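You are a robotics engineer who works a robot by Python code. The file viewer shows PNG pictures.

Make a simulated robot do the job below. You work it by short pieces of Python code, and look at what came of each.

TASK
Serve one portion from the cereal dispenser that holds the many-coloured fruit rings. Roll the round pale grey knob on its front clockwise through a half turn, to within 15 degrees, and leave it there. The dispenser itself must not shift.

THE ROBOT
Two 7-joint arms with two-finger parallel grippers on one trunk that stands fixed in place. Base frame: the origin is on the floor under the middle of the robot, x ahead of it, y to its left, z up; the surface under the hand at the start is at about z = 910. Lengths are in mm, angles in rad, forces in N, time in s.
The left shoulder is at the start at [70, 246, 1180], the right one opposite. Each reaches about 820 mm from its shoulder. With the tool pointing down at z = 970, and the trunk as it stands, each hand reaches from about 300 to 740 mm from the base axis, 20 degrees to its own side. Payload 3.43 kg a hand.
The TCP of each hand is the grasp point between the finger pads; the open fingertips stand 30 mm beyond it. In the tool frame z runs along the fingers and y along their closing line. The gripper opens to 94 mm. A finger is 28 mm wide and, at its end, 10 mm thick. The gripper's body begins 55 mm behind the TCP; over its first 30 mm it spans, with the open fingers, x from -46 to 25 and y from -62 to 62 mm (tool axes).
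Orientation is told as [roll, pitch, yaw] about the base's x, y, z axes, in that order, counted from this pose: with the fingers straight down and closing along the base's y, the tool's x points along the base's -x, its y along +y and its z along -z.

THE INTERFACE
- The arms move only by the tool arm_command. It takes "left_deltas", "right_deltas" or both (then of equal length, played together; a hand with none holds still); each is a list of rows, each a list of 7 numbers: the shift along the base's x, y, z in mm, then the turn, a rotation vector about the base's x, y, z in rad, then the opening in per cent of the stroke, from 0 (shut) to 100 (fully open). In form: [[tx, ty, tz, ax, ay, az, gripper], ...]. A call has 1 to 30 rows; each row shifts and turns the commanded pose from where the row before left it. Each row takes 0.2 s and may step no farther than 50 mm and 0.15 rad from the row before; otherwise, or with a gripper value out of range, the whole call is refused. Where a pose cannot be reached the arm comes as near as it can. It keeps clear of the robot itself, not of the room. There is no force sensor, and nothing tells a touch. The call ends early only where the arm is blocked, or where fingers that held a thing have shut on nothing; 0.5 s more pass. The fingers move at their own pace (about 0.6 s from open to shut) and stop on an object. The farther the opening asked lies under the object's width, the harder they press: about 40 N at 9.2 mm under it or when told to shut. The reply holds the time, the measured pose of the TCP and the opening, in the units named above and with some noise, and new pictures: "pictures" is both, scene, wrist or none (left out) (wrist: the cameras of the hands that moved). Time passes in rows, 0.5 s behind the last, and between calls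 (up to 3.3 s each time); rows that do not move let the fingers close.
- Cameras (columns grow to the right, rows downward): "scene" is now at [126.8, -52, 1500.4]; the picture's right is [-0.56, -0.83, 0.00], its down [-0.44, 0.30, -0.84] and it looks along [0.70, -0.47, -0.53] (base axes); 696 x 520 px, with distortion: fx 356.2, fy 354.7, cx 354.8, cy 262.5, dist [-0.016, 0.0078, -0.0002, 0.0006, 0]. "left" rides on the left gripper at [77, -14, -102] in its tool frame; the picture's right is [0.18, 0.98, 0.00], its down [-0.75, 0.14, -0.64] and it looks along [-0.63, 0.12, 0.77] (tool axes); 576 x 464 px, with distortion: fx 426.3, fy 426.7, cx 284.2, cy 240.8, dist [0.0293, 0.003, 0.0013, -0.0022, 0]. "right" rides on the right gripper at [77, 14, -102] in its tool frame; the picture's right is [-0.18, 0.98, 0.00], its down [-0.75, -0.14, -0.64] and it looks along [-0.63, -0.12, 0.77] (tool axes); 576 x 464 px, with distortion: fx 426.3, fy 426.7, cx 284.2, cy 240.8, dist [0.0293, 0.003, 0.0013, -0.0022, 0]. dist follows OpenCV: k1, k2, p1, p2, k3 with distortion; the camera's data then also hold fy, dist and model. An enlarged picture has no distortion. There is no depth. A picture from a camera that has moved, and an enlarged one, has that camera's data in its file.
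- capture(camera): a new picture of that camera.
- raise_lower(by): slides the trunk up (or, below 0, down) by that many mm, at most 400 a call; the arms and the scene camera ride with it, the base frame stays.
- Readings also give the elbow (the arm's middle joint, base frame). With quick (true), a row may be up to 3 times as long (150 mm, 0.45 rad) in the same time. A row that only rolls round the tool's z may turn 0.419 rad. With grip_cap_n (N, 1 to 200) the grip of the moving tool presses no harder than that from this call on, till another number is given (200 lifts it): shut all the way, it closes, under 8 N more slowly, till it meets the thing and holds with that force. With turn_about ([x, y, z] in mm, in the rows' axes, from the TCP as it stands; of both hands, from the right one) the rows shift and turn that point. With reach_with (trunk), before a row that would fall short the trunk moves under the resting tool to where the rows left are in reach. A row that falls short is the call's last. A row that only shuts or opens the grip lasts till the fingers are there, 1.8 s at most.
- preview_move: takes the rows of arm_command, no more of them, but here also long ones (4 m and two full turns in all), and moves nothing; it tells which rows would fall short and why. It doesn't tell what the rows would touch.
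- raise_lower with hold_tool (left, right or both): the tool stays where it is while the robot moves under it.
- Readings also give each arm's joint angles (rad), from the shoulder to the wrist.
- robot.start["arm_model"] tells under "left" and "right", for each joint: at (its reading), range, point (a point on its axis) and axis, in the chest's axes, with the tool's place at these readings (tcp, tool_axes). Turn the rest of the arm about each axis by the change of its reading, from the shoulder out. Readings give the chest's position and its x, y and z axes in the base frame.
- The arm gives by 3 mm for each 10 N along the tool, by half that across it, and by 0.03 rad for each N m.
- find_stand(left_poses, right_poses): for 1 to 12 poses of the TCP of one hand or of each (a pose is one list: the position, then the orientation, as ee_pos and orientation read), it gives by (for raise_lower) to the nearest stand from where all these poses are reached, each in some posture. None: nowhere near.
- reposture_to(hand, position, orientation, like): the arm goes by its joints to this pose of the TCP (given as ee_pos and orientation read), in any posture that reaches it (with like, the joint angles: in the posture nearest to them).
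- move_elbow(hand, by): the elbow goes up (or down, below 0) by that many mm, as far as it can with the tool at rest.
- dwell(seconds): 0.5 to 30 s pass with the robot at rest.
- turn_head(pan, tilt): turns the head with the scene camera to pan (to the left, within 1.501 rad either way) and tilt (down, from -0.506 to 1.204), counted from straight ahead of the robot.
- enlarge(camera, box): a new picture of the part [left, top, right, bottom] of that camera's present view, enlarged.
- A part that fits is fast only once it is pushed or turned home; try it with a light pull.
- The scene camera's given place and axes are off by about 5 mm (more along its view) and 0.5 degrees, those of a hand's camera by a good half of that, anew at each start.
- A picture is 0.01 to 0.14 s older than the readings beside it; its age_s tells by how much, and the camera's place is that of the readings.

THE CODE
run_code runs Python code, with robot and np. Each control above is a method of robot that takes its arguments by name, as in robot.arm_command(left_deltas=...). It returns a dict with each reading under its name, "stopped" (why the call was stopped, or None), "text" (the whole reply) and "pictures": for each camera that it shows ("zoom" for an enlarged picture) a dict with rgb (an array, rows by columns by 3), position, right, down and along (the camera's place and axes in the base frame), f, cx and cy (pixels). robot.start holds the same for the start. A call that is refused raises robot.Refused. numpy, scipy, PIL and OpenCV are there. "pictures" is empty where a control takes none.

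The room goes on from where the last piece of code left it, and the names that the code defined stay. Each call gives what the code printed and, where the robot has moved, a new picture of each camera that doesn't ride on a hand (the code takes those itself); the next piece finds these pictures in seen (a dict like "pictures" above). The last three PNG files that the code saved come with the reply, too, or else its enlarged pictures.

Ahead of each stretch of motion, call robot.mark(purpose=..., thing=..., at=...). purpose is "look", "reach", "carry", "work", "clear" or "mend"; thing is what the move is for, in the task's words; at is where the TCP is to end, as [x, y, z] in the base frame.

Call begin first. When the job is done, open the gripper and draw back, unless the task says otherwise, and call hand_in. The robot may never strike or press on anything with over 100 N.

Request:
begin()

```text
The code runs in /workdir/runs/start0.
time_s: 0.0
left_ee_pos: [487.5, 41.3, 1222.8]
left_orientation: [0.0, 0.0, 0.001]
left_finger_gap: 94.0
left_joint angles: [2.724, 0.002, 0.62, 1.382, 0.278, -1.702, 1.133]
left_elbow: [211.3, 230.4, 1433.2]
right_ee_pos: [466.6, -339.4, 1279.3]
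right_orientation: [0.0, 0.001, 0.002]
right_finger_gap: 93.8
right_joint angles: [2.592, 0.932, 1.028, 1.491, 1.121, 2.51, 2.646]
right_elbow: [186.5, -464.1, 1335.7]
trunk travel left (down, up): [-760.0, 80.0]
chest position: [-0.8, -0.7, 1180.2]
chest axes: [[1.0, -0.0002, -0.0001], [0.0002, 1.0, 0.0001], [0.0001, -0.0001, 1.0]]
head pan, tilt: [-0.593, 0.564]
at 0 s; pictures: scene
```

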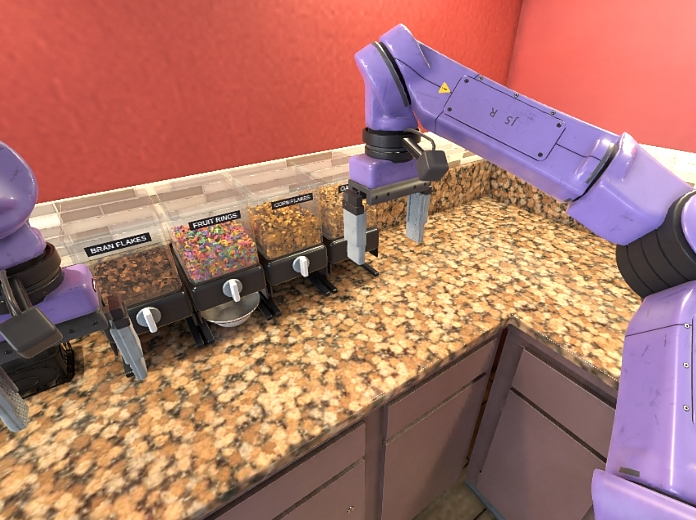

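```python
print(robot.start.keys())
print(robot.start['arm_model'])
s=robot.start['pictures']['scene']
print({k:v for k,v in s.items() if k!='rgb'})
z=robot.enlarge(camera='scene',box=[160,200,300,340])
print({k:v for k,v in z['pictures']['zoom'].items() if k!='rgb'})
z2=robot.enlarge(camera='scene',box=[60,160,400,400])
z3=robot.enlarge(camera='scene',box=[193,255,273,335])
```

```text
dict_keys(['stopped', 'text', 'time_s', 'left_ee_pos', 'left_orientation', 'left_finger_gap', 'left_joint angles', 'left_elbow', 'right_ee_pos', 'right_orientation', 'right_finger_gap', 'right_joint angles', 'right_elbow', 'trunk travel left (down, up)', 'chest position', 'chest axes', 'head pan, tilt', 'pictures', 'arm_model'])
{'left': {'at': [2.72498, 0.00175, 0.61942, 1.38195, 0.27698, -1.70187, 1.13289], 'range': [[-1.15192, 2.96706], [-0.40143, 2.56563], [-2.56563, 2.56563], [0.03491, 2.51327], [-2.86234, 2.86234], [-2.86234, 2.86234], [-3.00197, 3.00197]], 'point': [[69.8, 177.2, 0.1], [69.8, 246.4, 0.0], [105.0, 246.6, 79.5], [209.1, 229.8, 255.1], [303.2, 172.1, 267.4], [486.9, 42.5, 233.1], [486.9, 42.4, 178.1]], 'axis': [[0.0, -1.0, 0.0001], [-0.9145, 0.0001, 0.4046], [-0.4046, -0.0019, -0.9145], [0.5303, 0.8142, -0.2363], [-0.8077, 0.5699, 0.1509], [-0.7847, -0.3669, 0.4996], [-0.001, 0.0007, 1.0]], 'slides': [False, False, False, False, False, False, False], 'tcp': [487.1, 42.3, 43.1], 'tool_axes': [[-1.0, -0.0001, -0.001], [-0.0001, 1.0, -0.0007], [0.001, -0.0007, -1.0]]}, 'right': {'at': [2.59234, 0.93131, 1.02748, 1.49138, 1.12068, 2.51031, 2.64644], 'range': [[-1.15192, 2.96706], [-0.40143, 2.56563], [-2.56563, 2.56563], [0.03491, 2.51327], [-2.86234, 2.86234], [-2.86234, 2.86234], [-3.00197, 3.00197]], 'point': [[69.8, -176.9, 0.1], [69.8, -246.1, 0.1], [96.9, -315.8, 44.3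], [183.7, -463.3, 156.9], [279.0, -440.5, 209.2], [465.9, -339.2, 290.1], [465.9, -339.2, 235.1]], 'axis': [[0.0, -1.0, 0.0001], [0.853, -0.0001, -0.522], [0.3115, -0.8024, 0.5091], [-0.5136, 0.3086, 0.8006], [0.8217, 0.4456, 0.3554], [0.4119, 0.7618, -0.5], [0.0003, 0.0001, -1.0]], 'slides': [False, False, False, False, False, False, False], 'tcp': [466.0, -339.2, 100.1], 'tool_axes': [[-1.0, 0.0004, -0.0003], [0.0004, 1.0, 0.0001], [0.0003, 0.0001, -1.0]]}}
{'position': array([ 126.8,  -52. , 1500.4]), 'right': array([-0.5597, -0.8287,  0.    ]), 'down': array([-0.4432,  0.2994, -0.8449]), 'along': array([ 0.7002, -0.4729, -0.5349]), 'f': 356.2, 'cx': 354.8, 'cy': 262.5, 'fy': 354.7, 'dist': array([-0.016 ,  0.0078, -0.0002,  0.0006,  0.    ]), 'model': 'radial', 'age_s': 0.023}
{'position': array([ 126.8,  -52. , 1500.4]), 'right': array([-0.5597, -0.8287,  0.    ]), 'down': array([-0.4432,  0.2994, -0.8449]), 'along': array([ 0.7002, -0.4729, -0.5349]), 'f': 1303.7, 'cx': 806.8, 'cy': 230.8, 'age_s': 0.023}
at 0 s; pictures: 002_zoom.png, 003_zoom.png, 004_zoom.png
```

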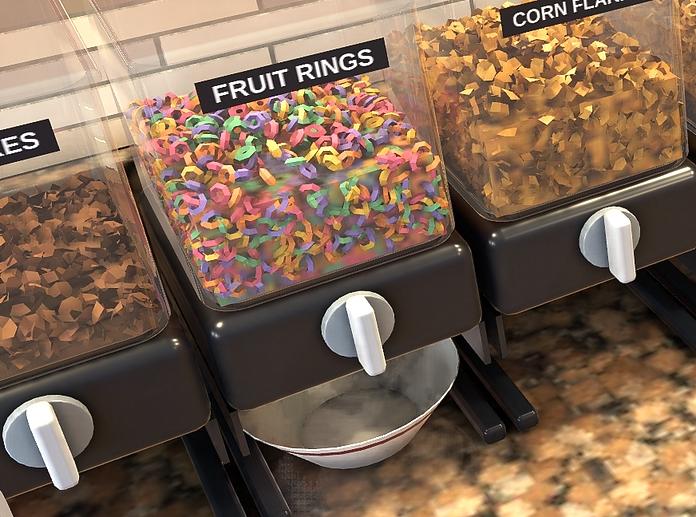

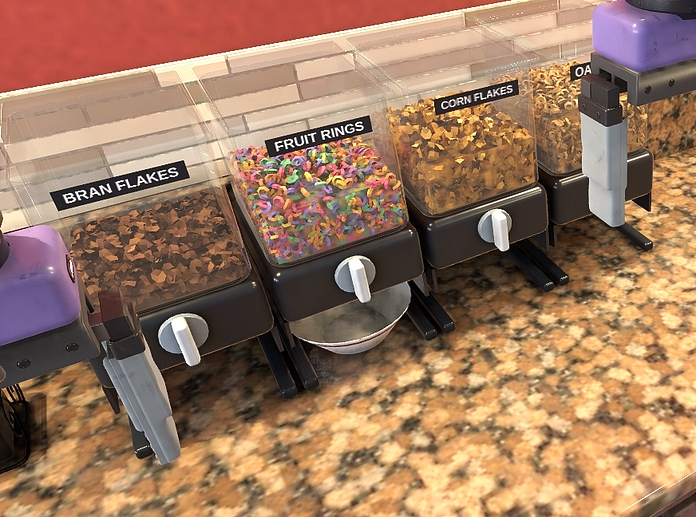

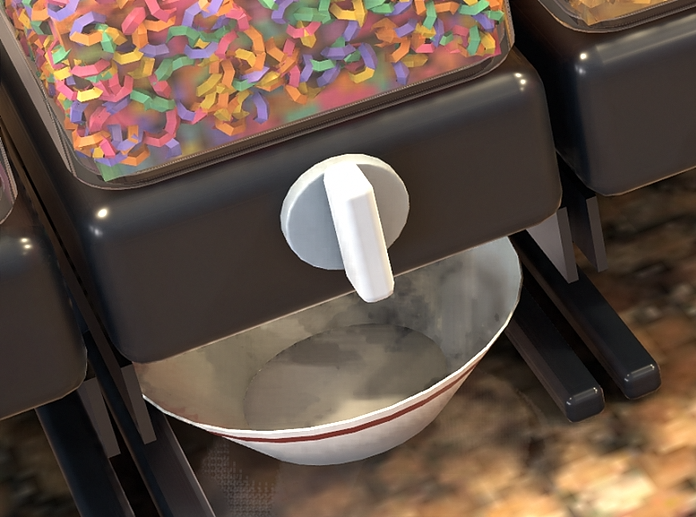

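```python
from PIL import Image
L=robot.capture(camera='left')['pictures']['left']
R=robot.capture(camera='right')['pictures']['right']
for n,p in (('L',L),('R',R)):
    print({k:v for k,v in p.items() if k!='rgb'})
    Image.fromarray(p['rgb']).save(n+'0.png')
```

```text
{'position': array([ 409.8,   27.8, 1322.5]), 'right': array([-1.865e-01,  9.824e-01, -3.000e-04]), 'down': array([0.753 , 0.1431, 0.6423]), 'along': array([ 0.631 ,  0.1195, -0.7665]), 'f': 426.3, 'cx': 284.2, 'cy': 240.8, 'fy': 426.7, 'dist': array([ 0.0293,  0.003 ,  0.0013, -0.0022,  0.    ]), 'model': 'radial', 'age_s': 0.024}
{'position': array([ 389.2, -324.8, 1381.2]), 'right': array([1.843e-01, 9.829e-01, 3.000e-04]), 'down': array([ 0.7531, -0.1413,  0.6426]), 'along': array([ 0.6316, -0.1182, -0.7662]), 'f': 426.3, 'cx': 284.2, 'cy': 240.8, 'fy': 426.7, 'dist': array([ 0.0293,  0.003 ,  0.0013, -0.0022,  0.    ]), 'model': 'radial', 'age_s': 0.03}
at 0 s; pictures: L0.png, R0.png
```

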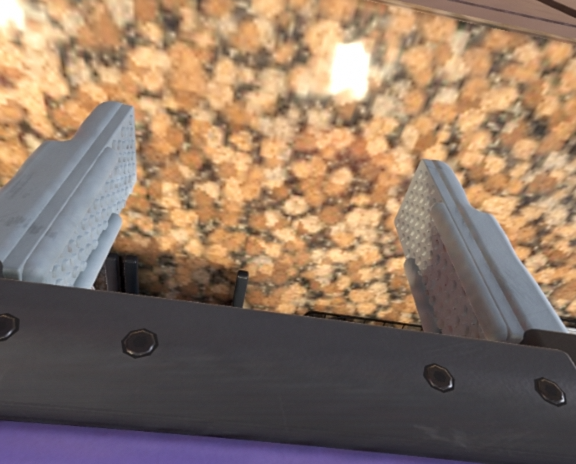

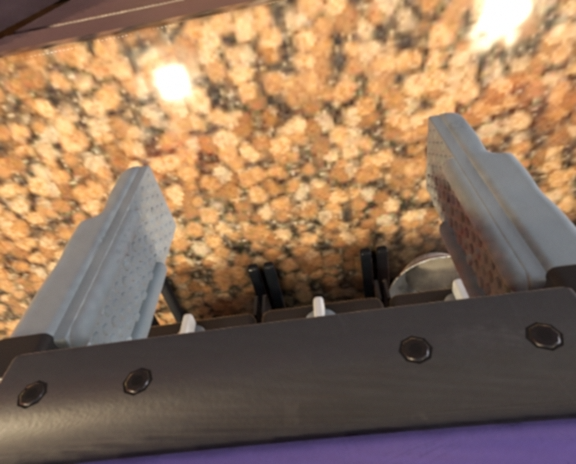

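```python
zr=robot.enlarge(camera='right',box=[360,230,490,330])['pictures']['zoom']
zr2=robot.enlarge(camera='right',box=[230,240,360,340])['pictures']['zoom']
zs2=robot.enlarge(camera='scene',box=[260,235,340,315])['pictures']['zoom']
zs=z3['pictures']['zoom']
def ray(p,u,v):
    import cv2
    if 'dist' in p and p['dist'] is not None:
        K=np.array([[p['f'],0,p['cx']],[0,p.get('fy',p['f']),p['cy']],[0,0,1]])
        x,y=cv2.undistortPoints(np.array([[[u,v]]],float),K,np.array(p['dist']))[0,0]
    else:
        x=(u-p['cx'])/p['f'];y=(v-p['cy'])/p.get('fy',p['f'])
    d=p['right']*x+p['down']*y+p['along']
    return np.array(p['position'],float),d/np.linalg.norm(d)
def tri(*rs):
    A=np.zeros((3,3));b=np.zeros(3)
    for o,d in rs:
        M=np.eye(3)-np.outer(d,d);A+=M;b+=M@o
    X=np.linalg.solve(A,b)
    return X,[round(float(np.linalg.norm(np.cross(X-o,d))),1) for o,d in rs]
def onz(r,z):
    o,d=r;return o+d*(z-o[2])/d[2]
def proj(p,X):
    v=np.array(X)-p['position'];x=v@p['right']/(v@p['along']);y=v@p['down']/(v@p['along'])
    if 'dist' in p:
        k1,k2,p1,p2,k3=p['dist'];r2=x*x+y*y;k=1+k1*r2+k2*r2*r2
        x,y=x*k+2*p1*x*y+p2*(r2+2*x*x),y*k+p1*(r2+2*y*y)+2*p2*x*y
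    return np.array([p['cx']+p['f']*x,p['cy']+p.get('fy',p['f'])*y])
print(zr['rgb'].shape,zs['rgb'].shape)
```

```text
(461, 576, 3) (517, 696, 3)
at 0 s; pictures: 007_zoom.png, 008_zoom.png, 009_zoom.png
```

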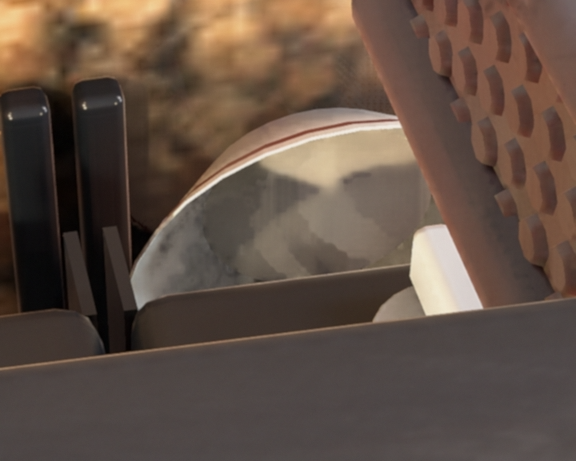

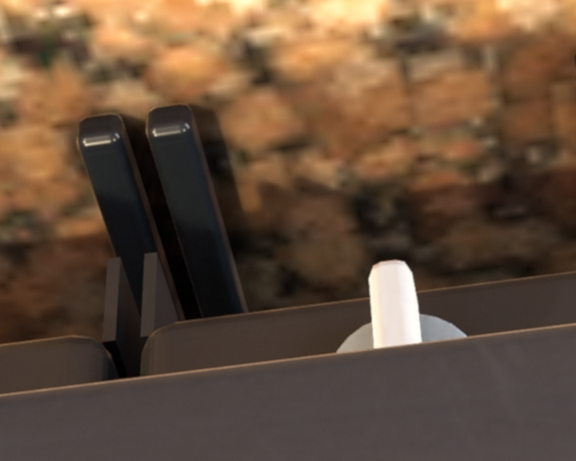

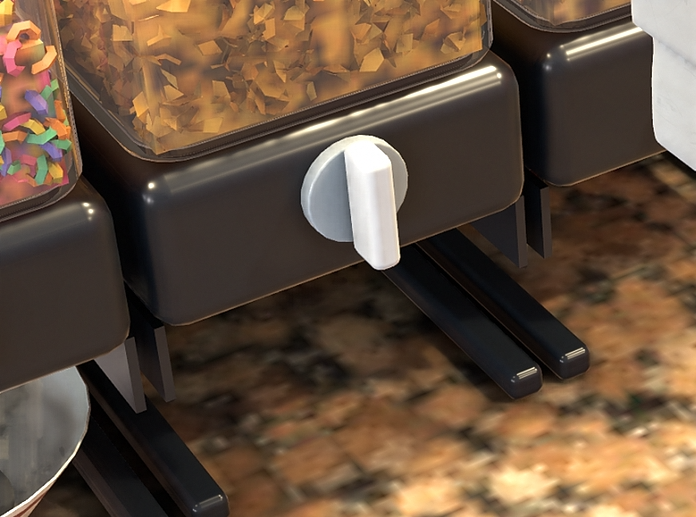

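```python
np.set_printoptions(precision=3,suppress=True)
print('fr fin low',tri(ray(zs,378,298),ray(zr,430,228)))
print('cf fin low',tri(ray(zs2,386,265),ray(zr2,389,263)))
print('fr R foot',tri(ray(zs,583,398),ray(zr,99,100)))
print('cf L foot',tri(ray(zs,640,373),ray(zr,25,110)))
print('cf R foot',tri(ray(zs2,525,374),ray(zr2,170,130)))
print('oat L foot',tri(ray(zs2,574,355),ray(zr2,100,140)))
print('plate fr R', tri(ray(zs,573,282),ray(zr,109,228)))
print('plate cf R', tri(ray(zs2,523,266),ray(zr2,151,253)))
zk=robot.enlarge(camera='scene',box=[213,272,253,308])['pictures']['zoom']
```

```text
fr fin low (array([ 797.623, -184.42 , 1002.228]), [4.1, 4.1])
cf fin low (array([ 801.645, -358.687, 1000.602]), [3.0, 3.0])
fr R foot (array([ 830.048, -259.143,  896.185]), [4.1, 4.1])
cf L foot (array([ 829.837, -283.953,  897.007]), [3.7, 3.7])
cf R foot (array([ 836.34 , -435.403,  893.159]), [3.2, 3.2])
oat L foot (array([ 838.052, -461.417,  891.528]), [3.2, 3.2])
plate fr R (array([ 837.706, -265.236,  947.816]), [4.5, 4.5])
plate cf R (array([ 844.805, -442.053,  943.223]), [3.1, 3.1])
at 0 s; pictures: 010_zoom.png
```

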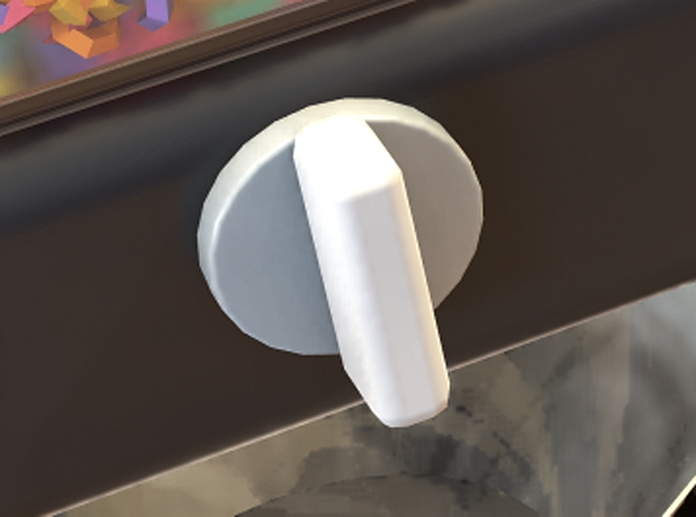

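```python
zl=robot.enlarge(camera='left',box=[90,210,270,330])['pictures']['zoom']
zs3=robot.enlarge(camera='scene',box=[105,295,225,395])['pictures']['zoom']
zs4=robot.enlarge(camera='scene',box=[320,110,480,280])['pictures']['zoom']
from scipy.spatial.transform import Rotation as Rot
am=robot.start['arm_model']['right']
chest=np.array(robot.start['chest position'])
def fk(q,chest=chest,full=False):
    Rm=np.eye(3);t=np.zeros(3);pts=[]
    for i in range(7):
        a=np.array(am['axis'][i]);a=a/np.linalg.norm(a);p=np.array(am['point'][i])
        pts.append(Rm@p+t+chest)
        Ri=Rot.from_rotvec(a*(q[i]-am['at'][i])).as_matrix()
        t=Rm@(p-Ri@p)+t;Rm=Rm@Ri
    P=Rm@np.array(am['tcp'])+t+chest;T=Rm@np.array(am['tool_axes']).T
    return (P,T,np.array(pts)) if full else (P,T)
q0=np.array(robot.start['right_joint angles'])
print(fk(q0,full=True))
p0=np.array(robot.start['right_ee_pos'])
d=np.array([680,-180,1050])-p0
print(robot.preview_move(right_deltas=[[*d,0,-np.pi/2,0,50],[80,0,0,0,0,0,50],[0,0,0,np.pi,0,0,50]])['text'])
```

```text
(array([ 465.246, -340.062, 1280.318]), array([[-1.   ,  0.   ,  0.001],
       [ 0.   ,  1.   ,  0.001],
       [-0.001,  0.001, -1.   ]]), array([[  69.   , -177.6  , 1180.3  ],
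       [  69.   , -246.8  , 1180.3  ],
       [  96.09 , -316.536, 1224.45 ],
       [ 182.867, -464.129, 1336.946],
       [ 278.166, -441.416, 1389.286],
       [ 465.091, -340.267, 1470.318],
       [ 465.107, -340.208, 1415.318]]))
right hand would fall short: row 1, 2, 3 (row 1: joint 3, 7 at its end (1 is at the shoulder); short by 201.0 mm and 0.908 rad; another posture of the arm reaches the last pose; with reach_with the robot looks for a place from which the rows are in reach)
at 0 s; pictures: scene, 011_zoom.png, 012_zoom.png, 013_zoom.png
```

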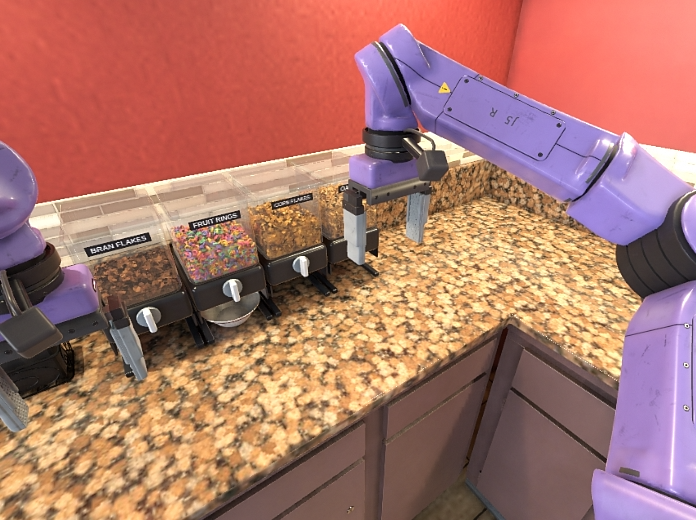

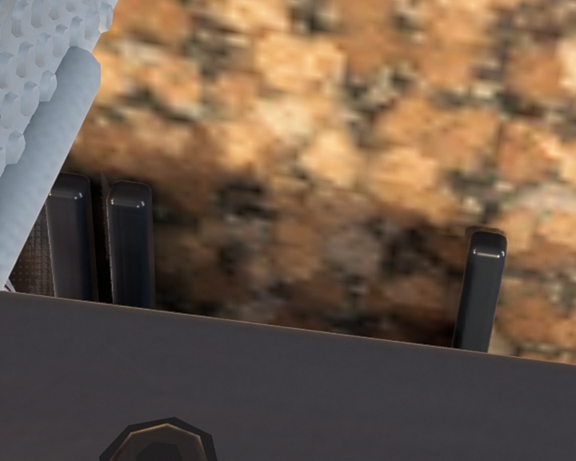

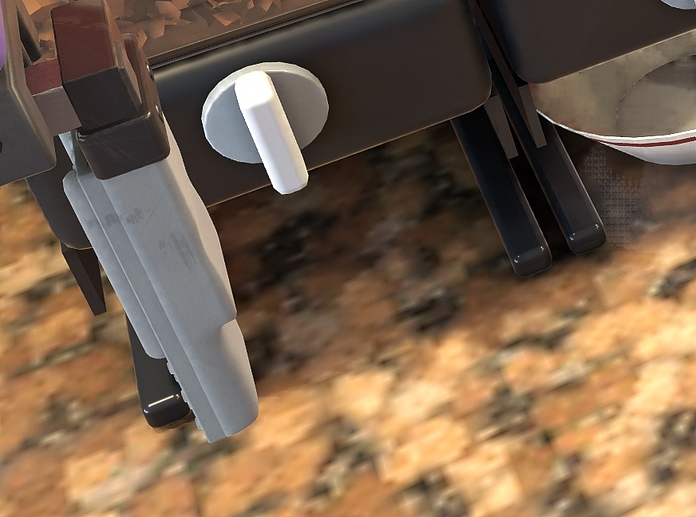

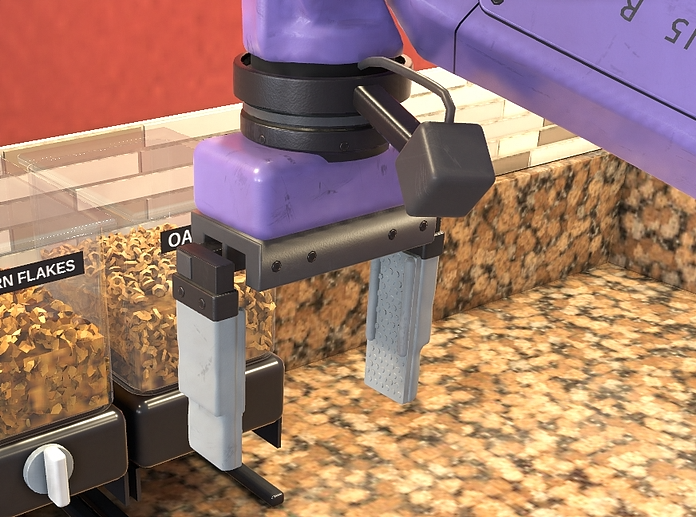

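```python
print('bran L foot',tri(ray(zs3,163,403),ray(zl,488,252)))
print('bran R foot',tri(ray(zs3,531,255),ray(zl,130,201)))
print('fr L foot',tri(ray(zs3,586,231),ray(zl,67,194)))
from scipy.optimize import least_squares
lo,hi=np.array(am['range']).T
Tdown=np.diag([-1.,1,-1])
Tb=Rot.from_rotvec([0,-np.pi/2,0]).as_matrix()@Tdown  # camera below
Tt=Rot.from_rotvec([np.pi,0,0]).as_matrix()@Tb  # camera on top
def ik(P,T,qi,w=0.02,chest=chest,qref=None):
    if qref is None: qref=qi
    def f(q):
        p,t=fk(q,chest)
        return np.r_[(p-P)/100,Rot.from_matrix(t@T.T).as_rotvec(),w*(q-qref)]
    r=least_squares(f,np.clip(qi,lo+1e-4,hi-1e-4),bounds=(lo,hi))
    return r.x,np.linalg.norm(r.fun[:6])
rng=np.random.default_rng(0)
for name,T in (('below',Tb),('top',Tt)):
    print(name)
    sols=[]
    for k in range(25):
        q,e=ik(np.array([760,-180,1045]),T,rng.uniform(lo,hi),w=0.005)
        if e<0.005: sols.append(q)
    sols.sort(key=lambda q:np.linalg.norm(q-q0))
    for q in sols: print(q,fk(q,full=True)[2][3].round())
```

```text
bran L foot (array([806.807,  53.284, 916.349]), [8.1, 8.1])
bran R foot (array([791.19 , -87.737, 930.79 ]), [6.5, 6.5])
fr L foot (array([ 791.255, -111.071,  931.73 ]), [6.3, 6.3])
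below
[ 2.017 -0.401 -0.267  1.36   0.051  0.975 -0.047] [ 325. -141. 1271.]
[ 2.017 -0.401 -0.267  1.36   0.051  0.974 -0.047] [ 325. -141. 1271.]
[ 2.038 -0.034  0.154  1.36  -0.159  1.06  -0.486] [ 340. -232. 1284.]
[ 1.842  0.386  0.715  1.36  -0.41   1.06  -0.998] [ 341. -338. 1233.]
[ 0.943  0.517  2.126  1.36   2.862 -0.781  1.664] [ 292. -368. 1038.]
[ 0.942  0.517  2.127  1.36   2.862 -0.781  1.662] [ 292. -368. 1038.]
[ 0.941  0.516  2.128  1.36   2.862 -0.781  1.662] [ 292. -368. 1037.]
[ 1.797  0.43   0.8    1.36  -0.439  1.051 -1.063] [ 339. -348. 1221.]
[ 1.719  0.489  0.937  1.36  -0.481  1.033 -1.159] [ 336. -362. 1202.]
[ 1.704  0.498  0.961  1.36  -0.488  1.03  -1.175] [ 335. -364. 1199.]
[ 1.105  0.58   1.872  1.36  -0.661  0.851 -1.72 ] [ 303. -382. 1072.]
[ 1.01   0.549  2.018  1.36  -0.676  0.813 -1.812] [ 297. -375. 1052.]
[ 0.997  0.544  2.038  1.36  -0.678  0.807 -1.825] [ 296. -374. 1050.]
[ 1.983  0.165  0.388  1.36  -2.837 -1.075  3.002] [ 343. -283. 1270.]
[ 0.853  0.459  2.277  1.36  -0.691  0.733 -1.996] [ 285. -355. 1017.]
[ 0.75   0.361  2.469  1.36  -0.686  0.666 -2.161] [ 275. -332.  993.]
[ 0.719  0.321  2.535  1.36  -0.679  0.64  -2.226] [ 272. -322.  986.]
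top
[ 1.957  0.222  0.461  1.361 -0.308  1.074  2.356] [ 343. -298. 1263.]
[ 1.878  0.345  0.644  1.36  -0.384  1.066  2.199] [ 342. -328. 1242.]
[ 1.852  0.375  0.696  1.36  -0.403  1.061  2.157] [ 341. -335. 1235.]
[ 1.554  0.568  1.201  1.36  -0.548  0.992  1.814] [ 328. -379. 1165.]
[ 1.434  0.596  1.383  1.36  -0.586  0.959  1.706] [ 322. -385. 1140.]
[ 1.135  0.588  1.827  1.36  -0.656  0.863  1.449] [ 305. -384. 1079.]
[ 1.096  0.578  1.887  1.36  -0.662  0.848  1.413] [ 303. -381. 1071.]
[ 0.705  0.302  2.566  1.36  -0.674  0.629  0.884] [ 270. -318.  982.]
[ 0.948  0.52   2.117  1.36   2.862 -0.784 -1.469] [ 292. -369. 1039.]
[ 0.939  0.515  2.132  1.36   2.862 -0.78  -1.484] [ 292. -368. 1037.]
[ 0.919  0.504  2.165  1.36   2.855 -0.769 -1.514] [ 290. -365. 1033.]
[ 1.963  0.209  0.445  1.36  -2.862 -1.075 -0.192] [ 343. -294. 1265.]
[ 1.963  0.21   0.446  1.361 -2.862 -1.075 -0.194] [ 343. -295. 1265.]
at 0 s; pictures: none, as the robot has not moved
```

```python
def adj(p,e):
    Rm=Rot.from_rotvec(e[3:]).as_matrix();q=dict(p)
    q['position']=p['position']+e[:3]
    for k in ('right','down','along'): q[k]=Rm@p[k]
    return q
obs=[[(0,zs,378,298),(1,zr,430,228)],[(0,zs2,386,265),(1,zr2,389,263)],
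[(0,zs,583,394),(1,zr,99,101)],[(0,zs,640,371),(1,zr,25,111)],[(0,zs2,525,374),(1,zr2,170,130)],[(0,zs2,574,355),(1,zr2,100,140)],
[(0,zs3,163,403),(2,zl,488,252)],[(0,zs3,531,255),(2,zl,130,201)],[(0,zs3,586,231),(2,zl,67,194)],
[(0,zs,573,282),(1,zr,109,228)],[(0,zs2,523,266),(1,zr2,151,253)]]
X0=np.array([tri(*[ray(p,u,v) for c,p,u,v in o])[0] for o in obs])
def f(x):
    E=x[:18].reshape(3,6);X=x[18:-1].reshape(-1,3);h=x[-1];r=[]
    for i,o in enumerate(obs):
        for c,p,u,v in o: r+=list((proj(adj(p,E[c]),X[i])-[u,v])/4)
    for c,sg in enumerate((1,.6,.6)): r+=list(E[c,:3]/(4*sg))+list(E[c,3:]/(0.007*sg))
    r+=list((X[2:9,2]-h)/0.5)+[(h-921)/5]
    return np.array(r)
r=least_squares(f,np.r_[np.zeros(18),X0.ravel(),921],x_scale='jac')
E=r.x[:18].reshape(3,6);X=r.x[18:-1].reshape(-1,3);print(E,X,r.cost)
def onx(r_,x):
    o,d=r_;return o+d*(x-o[0])/d[0]
zka=adj(zk,E[0]);xf=X[0,0]
print('fin top front',onx(ray(zka,372,190),xf),'low',onx(ray(zka,421,418),xf))
for dx in (20,25,30): print(dx,'disc centre',onx(ray(zka,346,236),xf+dx),onx(ray(zka,211,262),xf+dx),onx(ray(zka,483,205),xf+dx))
qg,e=ik(np.array([670,-180,1045]),Tb,np.array([1.55,.6,1.2,1.6,-.5,1.1,-1.3]),w=0.005);print(qg,e)
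for t in np.linspace(0,1,11):
    P,T,pts=fk(q0+(qg-q0)*t,full=True);print(round(t,1),P.round(),T[:,2].round(2),'cam',(P+T@[77,14,-102]).round(),'elbow',pts[3].round())
```

```text
[[ 2.663 -2.241  1.262 -0.001 -0.008 -0.005]
 [-0.38  -0.228 -0.023 -0.001  0.001 -0.   ]
 [-0.579  1.035 -0.35   0.001  0.001  0.002]] [[ 786.03  -188.69  1017.109]
 [ 783.614 -356.684 1020.409]
 [ 812.293 -261.338  920.635]
 [ 812.311 -285.132  920.641]
 [ 813.773 -429.057  920.656]
 [ 813.821 -453.202  920.654]
 [ 808.626   50.958  920.646]
 [ 808.227  -92.484  920.646]
 [ 809.24  -116.705  920.648]
 [ 821.996 -267.112  967.097]
 [ 820.02  -434.833  969.919]] 2.4633017825090637
fin top front [ 786.03  -189.994 1059.627] low [ 786.03  -189.711 1016.614]
20 disc centre [ 806.03  -188.849 1039.59 ] [ 806.03  -168.732 1043.037] [ 806.03  -210.027 1036.817]
25 disc centre [ 811.03  -189.844 1036.175] [ 811.03  -169.579 1039.648] [ 811.03  -211.178 1033.381]
30 disc centre [ 816.03  -190.839 1032.76 ] [ 816.03  -170.425 1036.258] [ 816.03  -212.329 1029.946]
[ 1.618  0.764  1.13   1.791 -0.643  1.27  -1.46 ] 9.839305309225753e-06
0.0 [ 465. -340. 1280.] [ 0.  0. -1.] cam [ 388. -326. 1382.] elbow [ 183. -464. 1337.]
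0.1 [ 503. -364. 1245.] [ 0.08 -0.22 -0.97] cam [ 420. -364. 1344.] elbow [ 200. -461. 1328.]
0.2 [ 539. -384. 1218.] [ 0.17 -0.41 -0.9 ] cam [ 465. -394. 1323.] elbow [ 216. -457. 1318.]
0.3 [ 573. -396. 1196.] [ 0.27 -0.56 -0.78] cam [ 520. -402. 1313.] elbow [ 231. -454. 1305.]
0.4 [ 605. -398. 1179.] [ 0.4  -0.66 -0.64] cam [ 575. -380. 1303.] elbow [ 245. -450. 1291.]
0.5 [ 635. -387. 1163.] [ 0.53 -0.69 -0.48] cam [ 620. -332. 1278.] elbow [ 258. -447. 1276.]
0.6 [ 660. -365. 1146.] [ 0.67 -0.66 -0.34] cam [ 644. -270. 1231.] elbow [ 269. -443. 1259.]
0.7 [ 678. -330. 1126.] [ 0.8  -0.56 -0.21] cam [ 643. -213. 1165.] elbow [ 279. -439. 1240.]
0.8 [ 687. -286. 1102.] [ 0.91 -0.41 -0.11] cam [ 623. -176. 1090.] elbow [ 287. -436. 1220.]
0.9 [ 685. -235. 1075.] [ 0.98 -0.22 -0.04] cam [ 594. -162. 1021.] elbow [ 293. -432. 1200.]
1.0 [ 670. -180. 1045.] [ 1.  0. -0.] cam [ 568. -166.  968.] elbow [ 297. -428. 1178.]
at 0 s; pictures: none, as the robot has not moved
```

```python
pre=np.array([685,-189,1040.])
qg,e=ik(pre,Tb,np.array([1.55,.6,1.2,1.6,-.5,1.1,-1.3]),w=0.005);print(qg,e)
mx=max(max((fk(q0+(qg-q0)*t)[0]+fk(q0+(qg-q0)*t)[1]@[a,b,30])[0] for a in(-14,14) for b in(-58,58)) for t in np.linspace(0,1,41))
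print('max finger x',mx)
assert mx<760
robot.mark(purpose='reach',thing='knob of the fruit rings dispenser',at=[776,-189,1037])
r=robot.reposture_to(hand='right',position=pre.tolist(),orientation=[0,-np.pi/2,0],like=qg.tolist())
print(r['text'])
R1=robot.capture(camera='right')['pictures']['right']
print({k:v for k,v in R1.items() if k!='rgb'})
Image.fromarray(R1['rgb']).save('R1.png')
```

```text
[ 1.603  0.754  1.135  1.725 -0.641  1.21  -1.417] 7.1602395070319305e-06
max finger x 746.9102373502604
time_s: 4.4
left_ee_pos: [487.7, 41.2, 1222.6]
left_orientation: [0.0, 0.0, 0.001]
left_finger_gap: 94.0
left_joint angles: [2.724, 0.0, 0.62, 1.381, 0.278, -1.703, 1.133]
left_elbow: [208.2, 227.2, 1434.5]
right_ee_pos: [685.6, -188.6, 1041.4]
right_orientation: [-0.837, -1.566, 0.835]
right_finger_gap: 93.8
right_joint angles: [1.662, 0.735, 1.065, 1.73, -0.621, 1.227, -1.388]
right_elbow: [302.2, -423.0, 1187.2]
trunk travel left (down, up): [-760.0, 80.0]
chest position: [-0.8, -0.6, 1179.9]
chest axes: [[1.0, 0.0, -0.0002], [0.0, 1.0, 0.0], [0.0002, 0.0, 1.0]]
head pan, tilt: [-0.593, 0.564]
{'position': array([ 583.9, -174.7,  962.8]), 'right': array([0.003, 0.984, 0.18 ]), 'down': array([-0.64 , -0.137,  0.756]), 'along': array([ 0.769, -0.117,  0.629]), 'f': 426.3, 'cx': 284.2, 'cy': 240.8, 'fy': 426.7, 'dist': array([ 0.029,  0.003,  0.001, -0.002,  0.   ]), 'model': 'radial', 'age_s': 0.038}
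at 4 s; pictures: scene, R1.png
```

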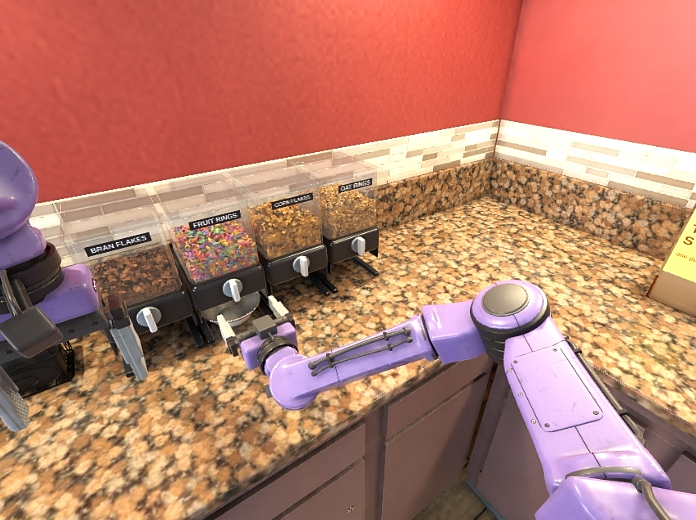

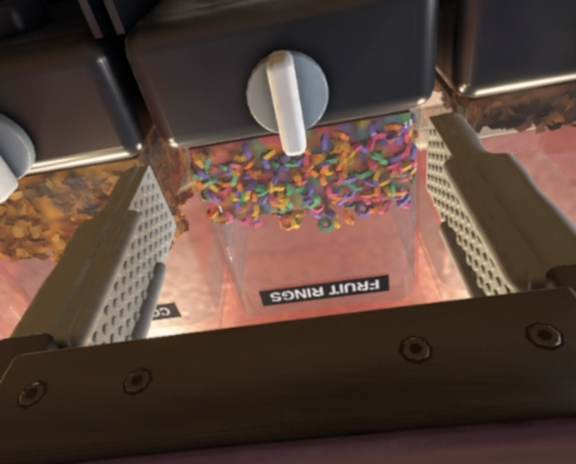

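```python
zh=robot.enlarge(camera='right',box=[213,42,363,162])['pictures']['zoom']
zs5=robot.enlarge(camera='scene',box=[190,270,310,360])['pictures']['zoom']
zs6=robot.enlarge(camera='scene',box=[576,200,696,320])['pictures']['zoom']
print(zh['rgb'].shape,zs5['rgb'].shape)
print({k:v for k,v in zs5.items() if k!='rgb'})
print({k:v for k,v in zh.items() if k!='rgb'})
```

```text
(461, 576, 3) (517, 696, 3)
{'position': array([ 126.8,  -51.8, 1500.2]), 'right': array([-0.559, -0.829,  0.   ]), 'down': array([-0.443,  0.299, -0.845]), 'along': array([ 0.7  , -0.473, -0.535]), 'f': 2028.2, 'cx': 946.9, 'cy': -43.2, 'age_s': 0.032}
{'position': array([ 583.9, -174.7,  962.8]), 'right': array([0.003, 0.984, 0.18 ]), 'down': array([-0.64 , -0.137,  0.756]), 'along': array([ 0.769, -0.117,  0.629]), 'f': 1639.0, 'cx': 273.0, 'cy': 761.4, 'age_s': 0.038}
at 4 s; pictures: 019_zoom.png, 020_zoom.png, 021_zoom.png
```

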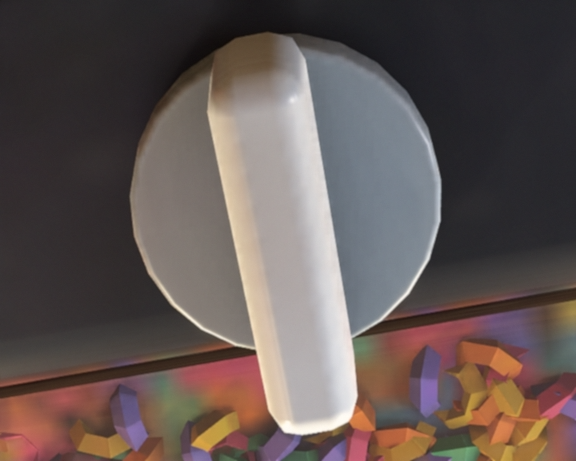

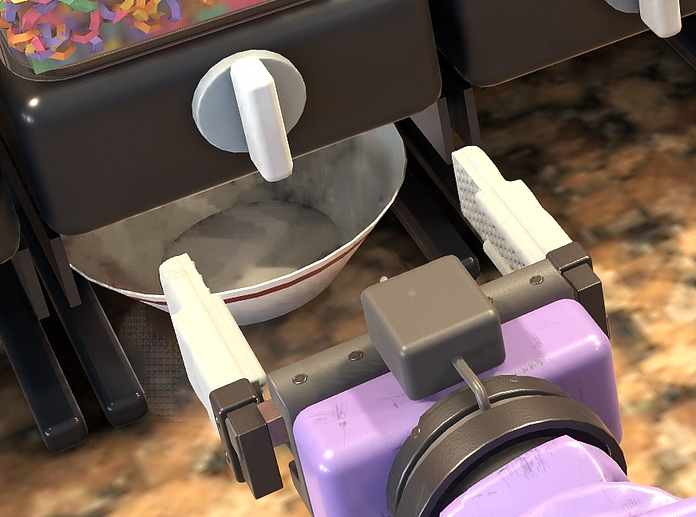

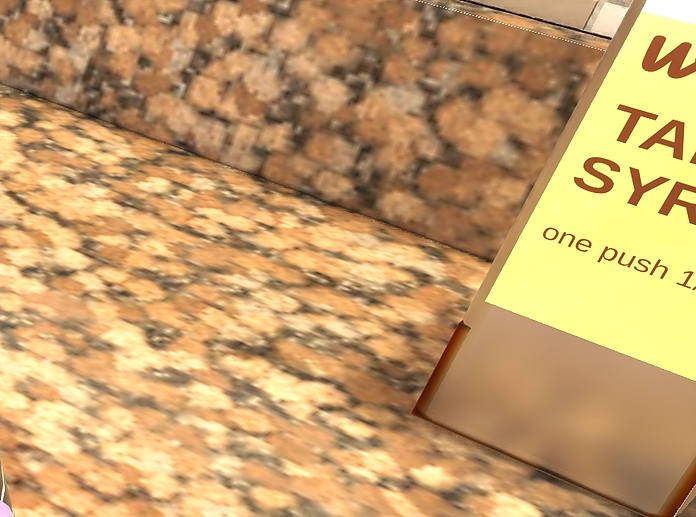

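```python
zf1=robot.enlarge(camera='right',box=[90,150,210,246])['pictures']['zoom']
zf2=robot.enlarge(camera='right',box=[400,100,520,196])['pictures']['zoom']
zlab=robot.enlarge(camera='right',box=[245,230,405,358])['pictures']['zoom']
def pose(r):
    return np.array(r['right_ee_pos']),Rot.from_euler('xyz',r['right_orientation']).as_matrix()@Tdown
P1,T1=pose(r);print(P1,T1)
for sy in(-1,1):
  for xx in (-14,-10,10,14):
    X_=P1+T1@[xx,sy*47,30]
    print(sy,xx,proj(zf1 if sy<0 else zf2,X_),proj(zs5,X_),proj(adj(zs5,E[0]),X_))
print(tri(ray(zka,372,192),ray(zh,314,421)),tri(ray(zka,421,418),ray(zh,261,108)),tri(ray(zka,346,236),ray(zh,286,199)))
```

```text
[ 685.6 -188.6 1041.4] [[-0.003  0.002  1.   ]
 [-0.004  1.    -0.002]
 [-1.    -0.004 -0.003]]
-1 -14 [401.446 364.608] [459.564 121.081] [452.034 147.497]
-1 -10 [384.126 325.803] [461.024 129.882] [453.541 156.31 ]
-1 10 [288.871 112.386] [468.199 173.137] [460.952 199.623]
-1 14 [267.883  65.364] [469.609 181.64 ] [462.409 208.14 ]
1 -14 [ 99.131 424.136] [200.198 214.445] [191.334 243.468]
1 -10 [100.043 379.548] [202.548 223.518] [193.735 252.555]
1 10 [105.095 132.564] [214.086 268.059] [205.525 297.17 ]
1 14 [106.217  77.743] [216.351 276.806] [207.841 305.932]
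(array([ 777.504, -188.331, 1065.034]), [0.2, 0.2]) (array([ 776.067, -187.734, 1023.978]), [0.1, 0.1]) (array([ 799.925, -187.996, 1043.778]), [0.4, 0.4])
at 4 s; pictures: 022_zoom.png, 023_zoom.png, 024_zoom.png
```

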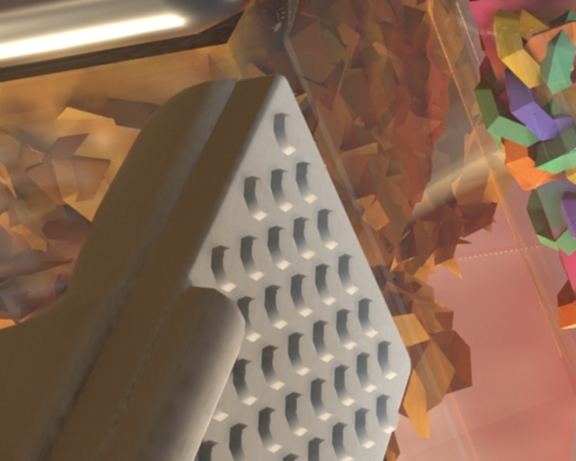

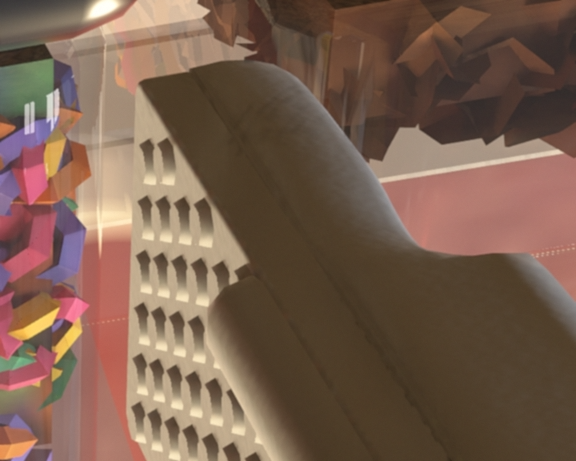

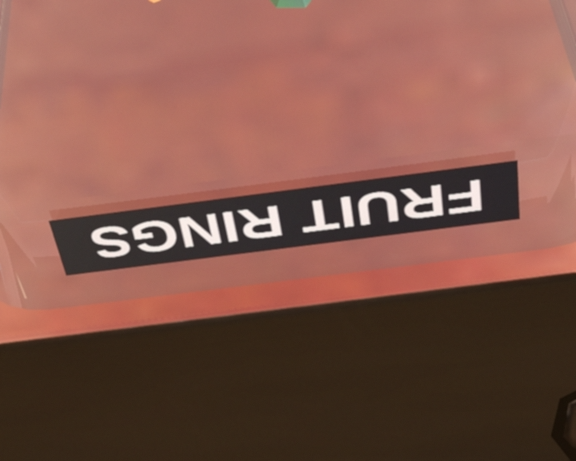

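```python
z1=z['pictures']['zoom']
P0,T0=pose(robot.start)
def cam(c,p,E):
    if c==1: return adj(p,np.r_[T0@E[1,:3],T0@E[1,3:]]+E[3])
    if c==3: return adj(p,np.r_[T1@E[1,:3],T1@E[1,3:]])
    return adj(p,E[c])
obs2=obs+[[(0,zk,372,192),(3,zh,314,421)],[(0,zk,421,418),(3,zh,261,108)],[(0,zk,346,236),(3,zh,286,199)],
[(0,z1,195,83),(3,zlab,519,218)],[(0,z1,385,39),(3,zlab,66,275)],[(0,z1,388,68),(3,zlab,50,221)],[(0,z1,202,114),(3,zlab,517,161)]]
fixed=[(3,zf1,282,73,[14,-47.6,30]),(3,zf1,411,371,[-14,-47.6,30]),(3,zf2,139,82,[14,47.6,30]),(3,zf2,128,428,[-14,47.6,30]),
(0,zs5,453,152,[-14,-47.6,30]),(0,zs5,187,253,[-14,47.6,30])]
X0=np.array([tri(*[ray(p,u,v) for c,p,u,v in o])[0] for o in obs2])
def f(x):
    E=x[:24].reshape(4,6);X=x[24:-1].reshape(-1,3);h=x[-1];r=[]
    for i,o in enumerate(obs2):
        for c,p,u,v in o: r+=list((proj(cam(c,p,E),X[i])-[u,v])/4)
    for c,p,u,v,t in fixed: r+=list((proj(cam(c,p,E),P1+T1@t)-[u,v])/3)
    for c,sg in enumerate((1,.6,.6,.2)): r+=list(E[c,:3]/(4*sg))+list(E[c,3:]/(0.007*sg))
    r+=list((X[2:9,2]-h)/0.5)+[(h-921)/8]
    return np.array(r)
rr=least_squares(f,np.r_[np.zeros(24),X0.ravel(),921],x_scale='jac')
E2=rr.x[:24].reshape(4,6);X2=rr.x[24:-1].reshape(-1,3);print(E2,X2,rr.cost,sep='\n')
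zha=cam(3,zh,E2);zkb=cam(0,zk,E2)
import cv2
c=X2[13];
print('disc edges',onx(ray(zha,131,200),c[0]),onx(ray(zha,441,200),c[0]))
print('fin edges',[onx(ray(zha,*uv),X2[11,0]+3) for uv in((208,115),(306,75),(268,408),(357,400))])
ims=[]
for p in(zha,zkb):
    im=p['rgb'].copy()
    for a in np.linspace(0,2*np.pi,48):
        u=proj(p,c+20.5*np.array([0,np.cos(a),np.sin(a)]));cv2.circle(im,tuple(int(round(k)) for k in u),2,(255,0,0),-1)
    ims.append(im[:461])
Image.fromarray(np.hstack(ims)).save('fit.png')
```

```text
[[ 3.939 -3.557  2.145  0.002 -0.009 -0.008]
 [ 0.665 -1.585  0.429 -0.001 -0.001 -0.   ]
 [ 0.097  0.35   0.467 -0.    -0.001  0.001]
 [ 0.091 -0.043  0.168 -0.    -0.    -0.   ]]
[[ 784.937 -189.978 1019.652]
 [ 782.125 -357.25  1022.829]
 [ 811.632 -262.179  923.032]
 [ 811.584 -285.896  923.037]
 [ 812.649 -429.253  923.048]
 [ 812.633 -453.286  923.045]
 [ 809.714   49.445  923.041]
 [ 808.904  -93.754  923.035]
 [ 809.858 -117.931  923.037]
 [ 820.611 -268.004  969.901]
 [ 818.318 -434.935  972.542]
 [ 779.793 -190.101 1065.645]
 [ 778.746 -189.475 1024.269]
 [ 802.51  -189.796 1044.221]
 [ 813.476 -140.068 1213.614]
 [ 812.583 -239.571 1213.152]
 [ 812.849 -239.219 1195.849]
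 [ 813.458 -139.939 1196.209]]
4.8222416389445355
disc edges [ 802.51  -210.466 1040.608] [ 802.51  -169.36  1048.114]
fin edges [array([ 782.793, -195.992, 1025.215]), array([ 782.793, -183.789, 1022.79 ]), array([ 782.793, -195.974, 1064.209]), array([ 782.793, -184.103, 1065.179])]
at 4 s; pictures: fit.png
```

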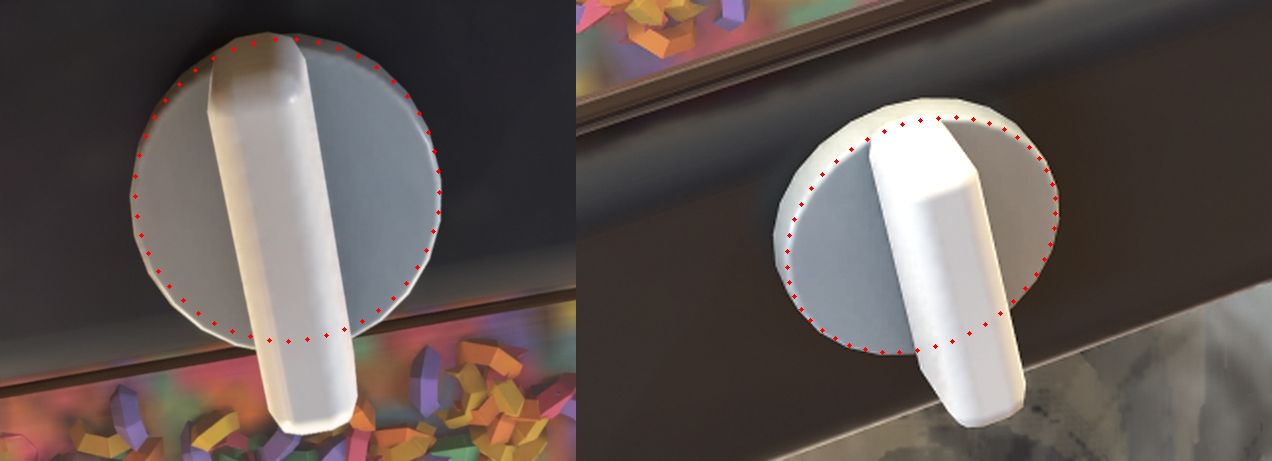

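```python
goal=np.array([765.5,-189.8,1044.8])
d=goal-P1
pv=robot.preview_move(right_deltas=[[*d,0,0,0,30]]+[[0,0,0,np.pi/12,0,0,30]]*12+[[-80,0,0,0,0,0,30]])
print(pv['text'])
assert 'would fall short' not in pv['text']
fr=np.array([.12,.22,.24,.2,.14,.08]);lat=np.array([.3,.4,.3,0,0,0]);g=[85,65,48,36,30,30]
rows=[[d[0]*a,d[1]*b,d[2]*b,0,0,0,gg] for a,b,gg in zip(fr,lat,g)]
robot.mark(purpose='reach',thing='knob of the fruit rings dispenser',at=goal.tolist())
r=robot.arm_command(right_deltas=rows,pictures='wrist')
print(r['text']);P2,T2=pose(r);print(P2,T2)
Image.fromarray(r['pictures']['right']['rgb']).save('R2.png')
zh2=robot.enlarge(camera='right',box=[185,90,385,250])['pictures']['zoom']
zs7=robot.enlarge(camera='scene',box=[203,267,273,323])['pictures']['zoom']
Image.fromarray(zh2['rgb']).save('zh2.png');Image.fromarray(zs7['rgb']).save('zs7.png')
```

```text
every row is in reach
time_s: 6.0
left_ee_pos: [487.8, 41.1, 1222.8]
left_orientation: [0.0, -0.002, 0.001]
left_finger_gap: 94.0
left_joint angles: [2.726, 0.0, 0.621, 1.37, 0.284, -1.717, 1.138]
left_elbow: [208.1, 226.9, 1434.1]
right_ee_pos: [764.9, -189.8, 1043.8]
right_orientation: [2.243, -1.569, -2.246]
right_finger_gap: 27.5
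right_joint angles: [1.618, 0.56, 1.108, 1.347, -0.525, 0.981, -1.255]
right_elbow: [330.3, -376.0, 1176.7]
right joints allow a turn about the tool's z of: [5.236, -2.967]
trunk travel left (down, up): [-760.0, 80.0]
chest position: [-0.3, 0.5, 1175.4]
chest axes: [[1.0, 0.0, -0.0002], [0.0, 1.0, 0.0001], [0.0002, -0.0001, 1.0]]
head pan, tilt: [-0.593, 0.564]
[ 764.9 -189.8 1043.8] [[ 0.001  0.003  1.   ]
 [ 0.001  1.    -0.003]
 [-1.     0.001  0.001]]
at 6 s; pictures: scene, R2.png, zh2.png, zs7.png
```

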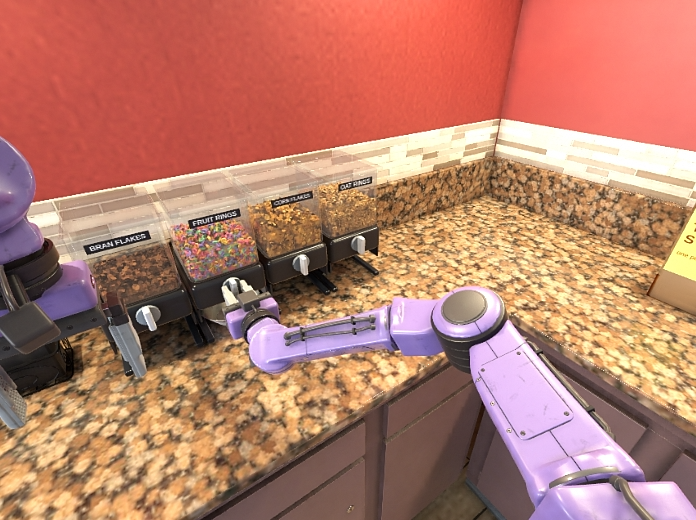

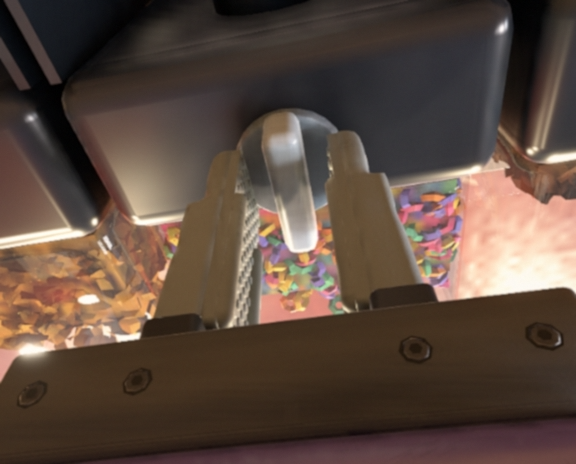

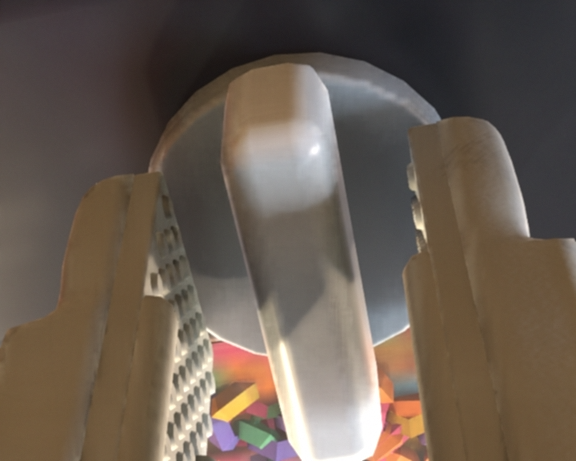

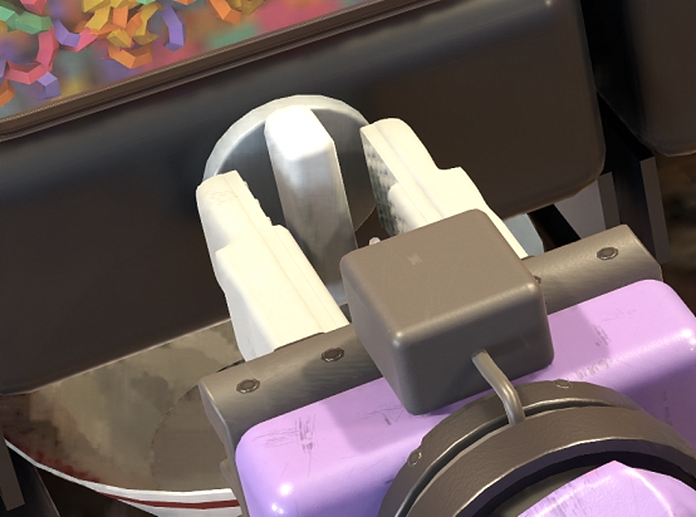

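```python
def hc(p,T): return adj(p,np.r_[T@E2[1,:3],T@E2[1,3:]])
a2=hc(zh2,T2);s7=adj(zs7,E2[0]);s5=adj(zs5,E2[0]);sa=adj(zs,E2[0])
# disc circle fit, front face edge points
pts=[(a2,(160,175)),(a2,(178,127)),(a2,(212,96)),(a2,(355,78)),(a2,(415,113)),(a2,(235,345)),(a2,(262,354)),(a2,(385,341)),(a2,(405,329)),
(zha,(131,200)),(zha,(441,200)),(zha,(172,308)),(zha,(235,345)),(zha,(388,312)),(zha,(417,278)),(zha,(400,97)),(zha,(345,58)),
(zkb,(211,262)),(zkb,(483,205)),(zkb,(276,349)),(zkb,(315,355)),(zkb,(455,287)),(zkb,(238,323)),(zkb,(245,178)),(zkb,(420,124))]
def fc(x): return [np.linalg.norm(onx(ray(p,*uv),x[0])[1:]-x[1:3])-x[3] for p,uv in pts]
cf=least_squares(fc,[802,-190,1044,21]);print(cf.x,cf.fun.round(1))
print('finger tips',onx(ray(a2,160,172),P2[0]+30),onx(ray(a2,409,129),P2[0]+30))
def ony(r_,y):
    o,d=r_;return o+d*(y-o[1])/d[1]
ct=ony(ray(s7,440,270),P2[1]);print('block top centre rel',ct-P2,[onz(ray(s7,*uv),ct[2])-P2 for uv in((340,260),(480,208),(545,290),(395,338))])
# bowl rim
rim=[(143,397),(190,420),(250,432),(330,428),(400,408),(460,372),(500,330),(522,280),(512,240)]
for zz in (955,965,975):
    Q=np.array([onz(ray(sa,*uv),zz)[:2] for uv in rim])
    b=least_squares(lambda x:np.linalg.norm(Q-x[:2],axis=1)-x[2],[860,-190,70]);print(zz,b.x)
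R2=hc(r['pictures']['right'],T2)
hb=onx(ray(R2,280,48),809);print('housing bottom',hb,'spout front',onz(ray(R2,265,14),hb[2]-2),onz(ray(R2,215,5),hb[2]-2))
```

```text
[ 800.487 -190.084 1045.157   20.631] [-0.6  0.4  0.4 -0.5 -1.3  0.4  0.4 -0.2 -0.4  0.1  0.1  0.3 -0.1 -0.4
 -0.3  0.3  0.5  0.5 -0.4  0.5  0.2 -0.3  0.2  0.3 -0.1]
finger tips [ 794.9   -205.85  1031.516] [ 794.9   -176.613 1031.473]
block top centre rel [-78.666   0.     47.557] [array([-63.542,  15.746,  47.557]), array([-62.727, -14.561,  47.557]), array([-97.407, -15.184,  47.557]), array([-95.078,  15.297,  47.557])]
955 [ 880.229 -190.344   73.627]
965 [ 866.541 -187.882   72.282]
975 [ 852.853 -185.421   70.937]
housing bottom [ 809.    -187.537 1006.204] spout front [ 849.267 -193.376 1004.204] [ 886.912 -218.249 1004.204]
at 6 s; pictures: none, as the robot has not moved
```

```python
print('fin edges hand',[onx(ray(a2,*uv),782)[1:] for uv in((222,165),(334,130),(283,415),(380,405))])
print('finger inner edge hand (z of lower side)',[onz(ray(a2,*uv),P2[2]-14)[:2] for uv in((160,172),(409,129),(146,290),(428,248))])
print('scene tips',[onx(ray(s7,*uv),P2[0]+30)[1:] for uv in((237,170),(361,126))])
print('scene disc',[onx(ray(s7,*uv),800.5)[1:] for uv in((225,158),(262,123),(325,108),(355,118))], 'fin front top',onx(ray(s7,316,151),779)[1:],onx(ray(zkb,372,192),779)[1:])
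print('open tips',[onx(ray(cam(c,p,E2),u,v),P1[0]+30)-P1 for c,p,u,v,t in fixed])
zh3=robot.enlarge(camera='right',box=[222,100,352,204])['pictures']['zoom']
```

```text
fin edges hand [array([-196.55 , 1025.435]), array([-184.389, 1023.68 ]), array([-196.551, 1059.811]), array([-184.667, 1060.439])]
finger inner edge hand (z of lower side) [array([ 791.488, -205.132]), array([ 791.572, -176.664]), array([ 767.13 , -204.573]), array([ 766.596, -176.749])]
scene tips [array([-175.474, 1058.54 ]), array([-204.934, 1059.171])]
scene disc [array([-174.528, 1059.066]), array([-184.363, 1065.053]), array([-198.997, 1063.511]), array([-205.231, 1058.165])] fin front top [-190.357 1067.116] [-189.972 1066.154]
open tips [array([ 30.   , -47.648, -13.812]), array([ 30.   , -47.739,  14.069]), array([ 30.   ,  47.501, -14.303]), array([30.   , 47.58 , 13.608]), array([ 30.   , -48.308,  13.952]), array([30.   , 47.733, 13.141])]
at 6 s; pictures: 030_zoom.png
```

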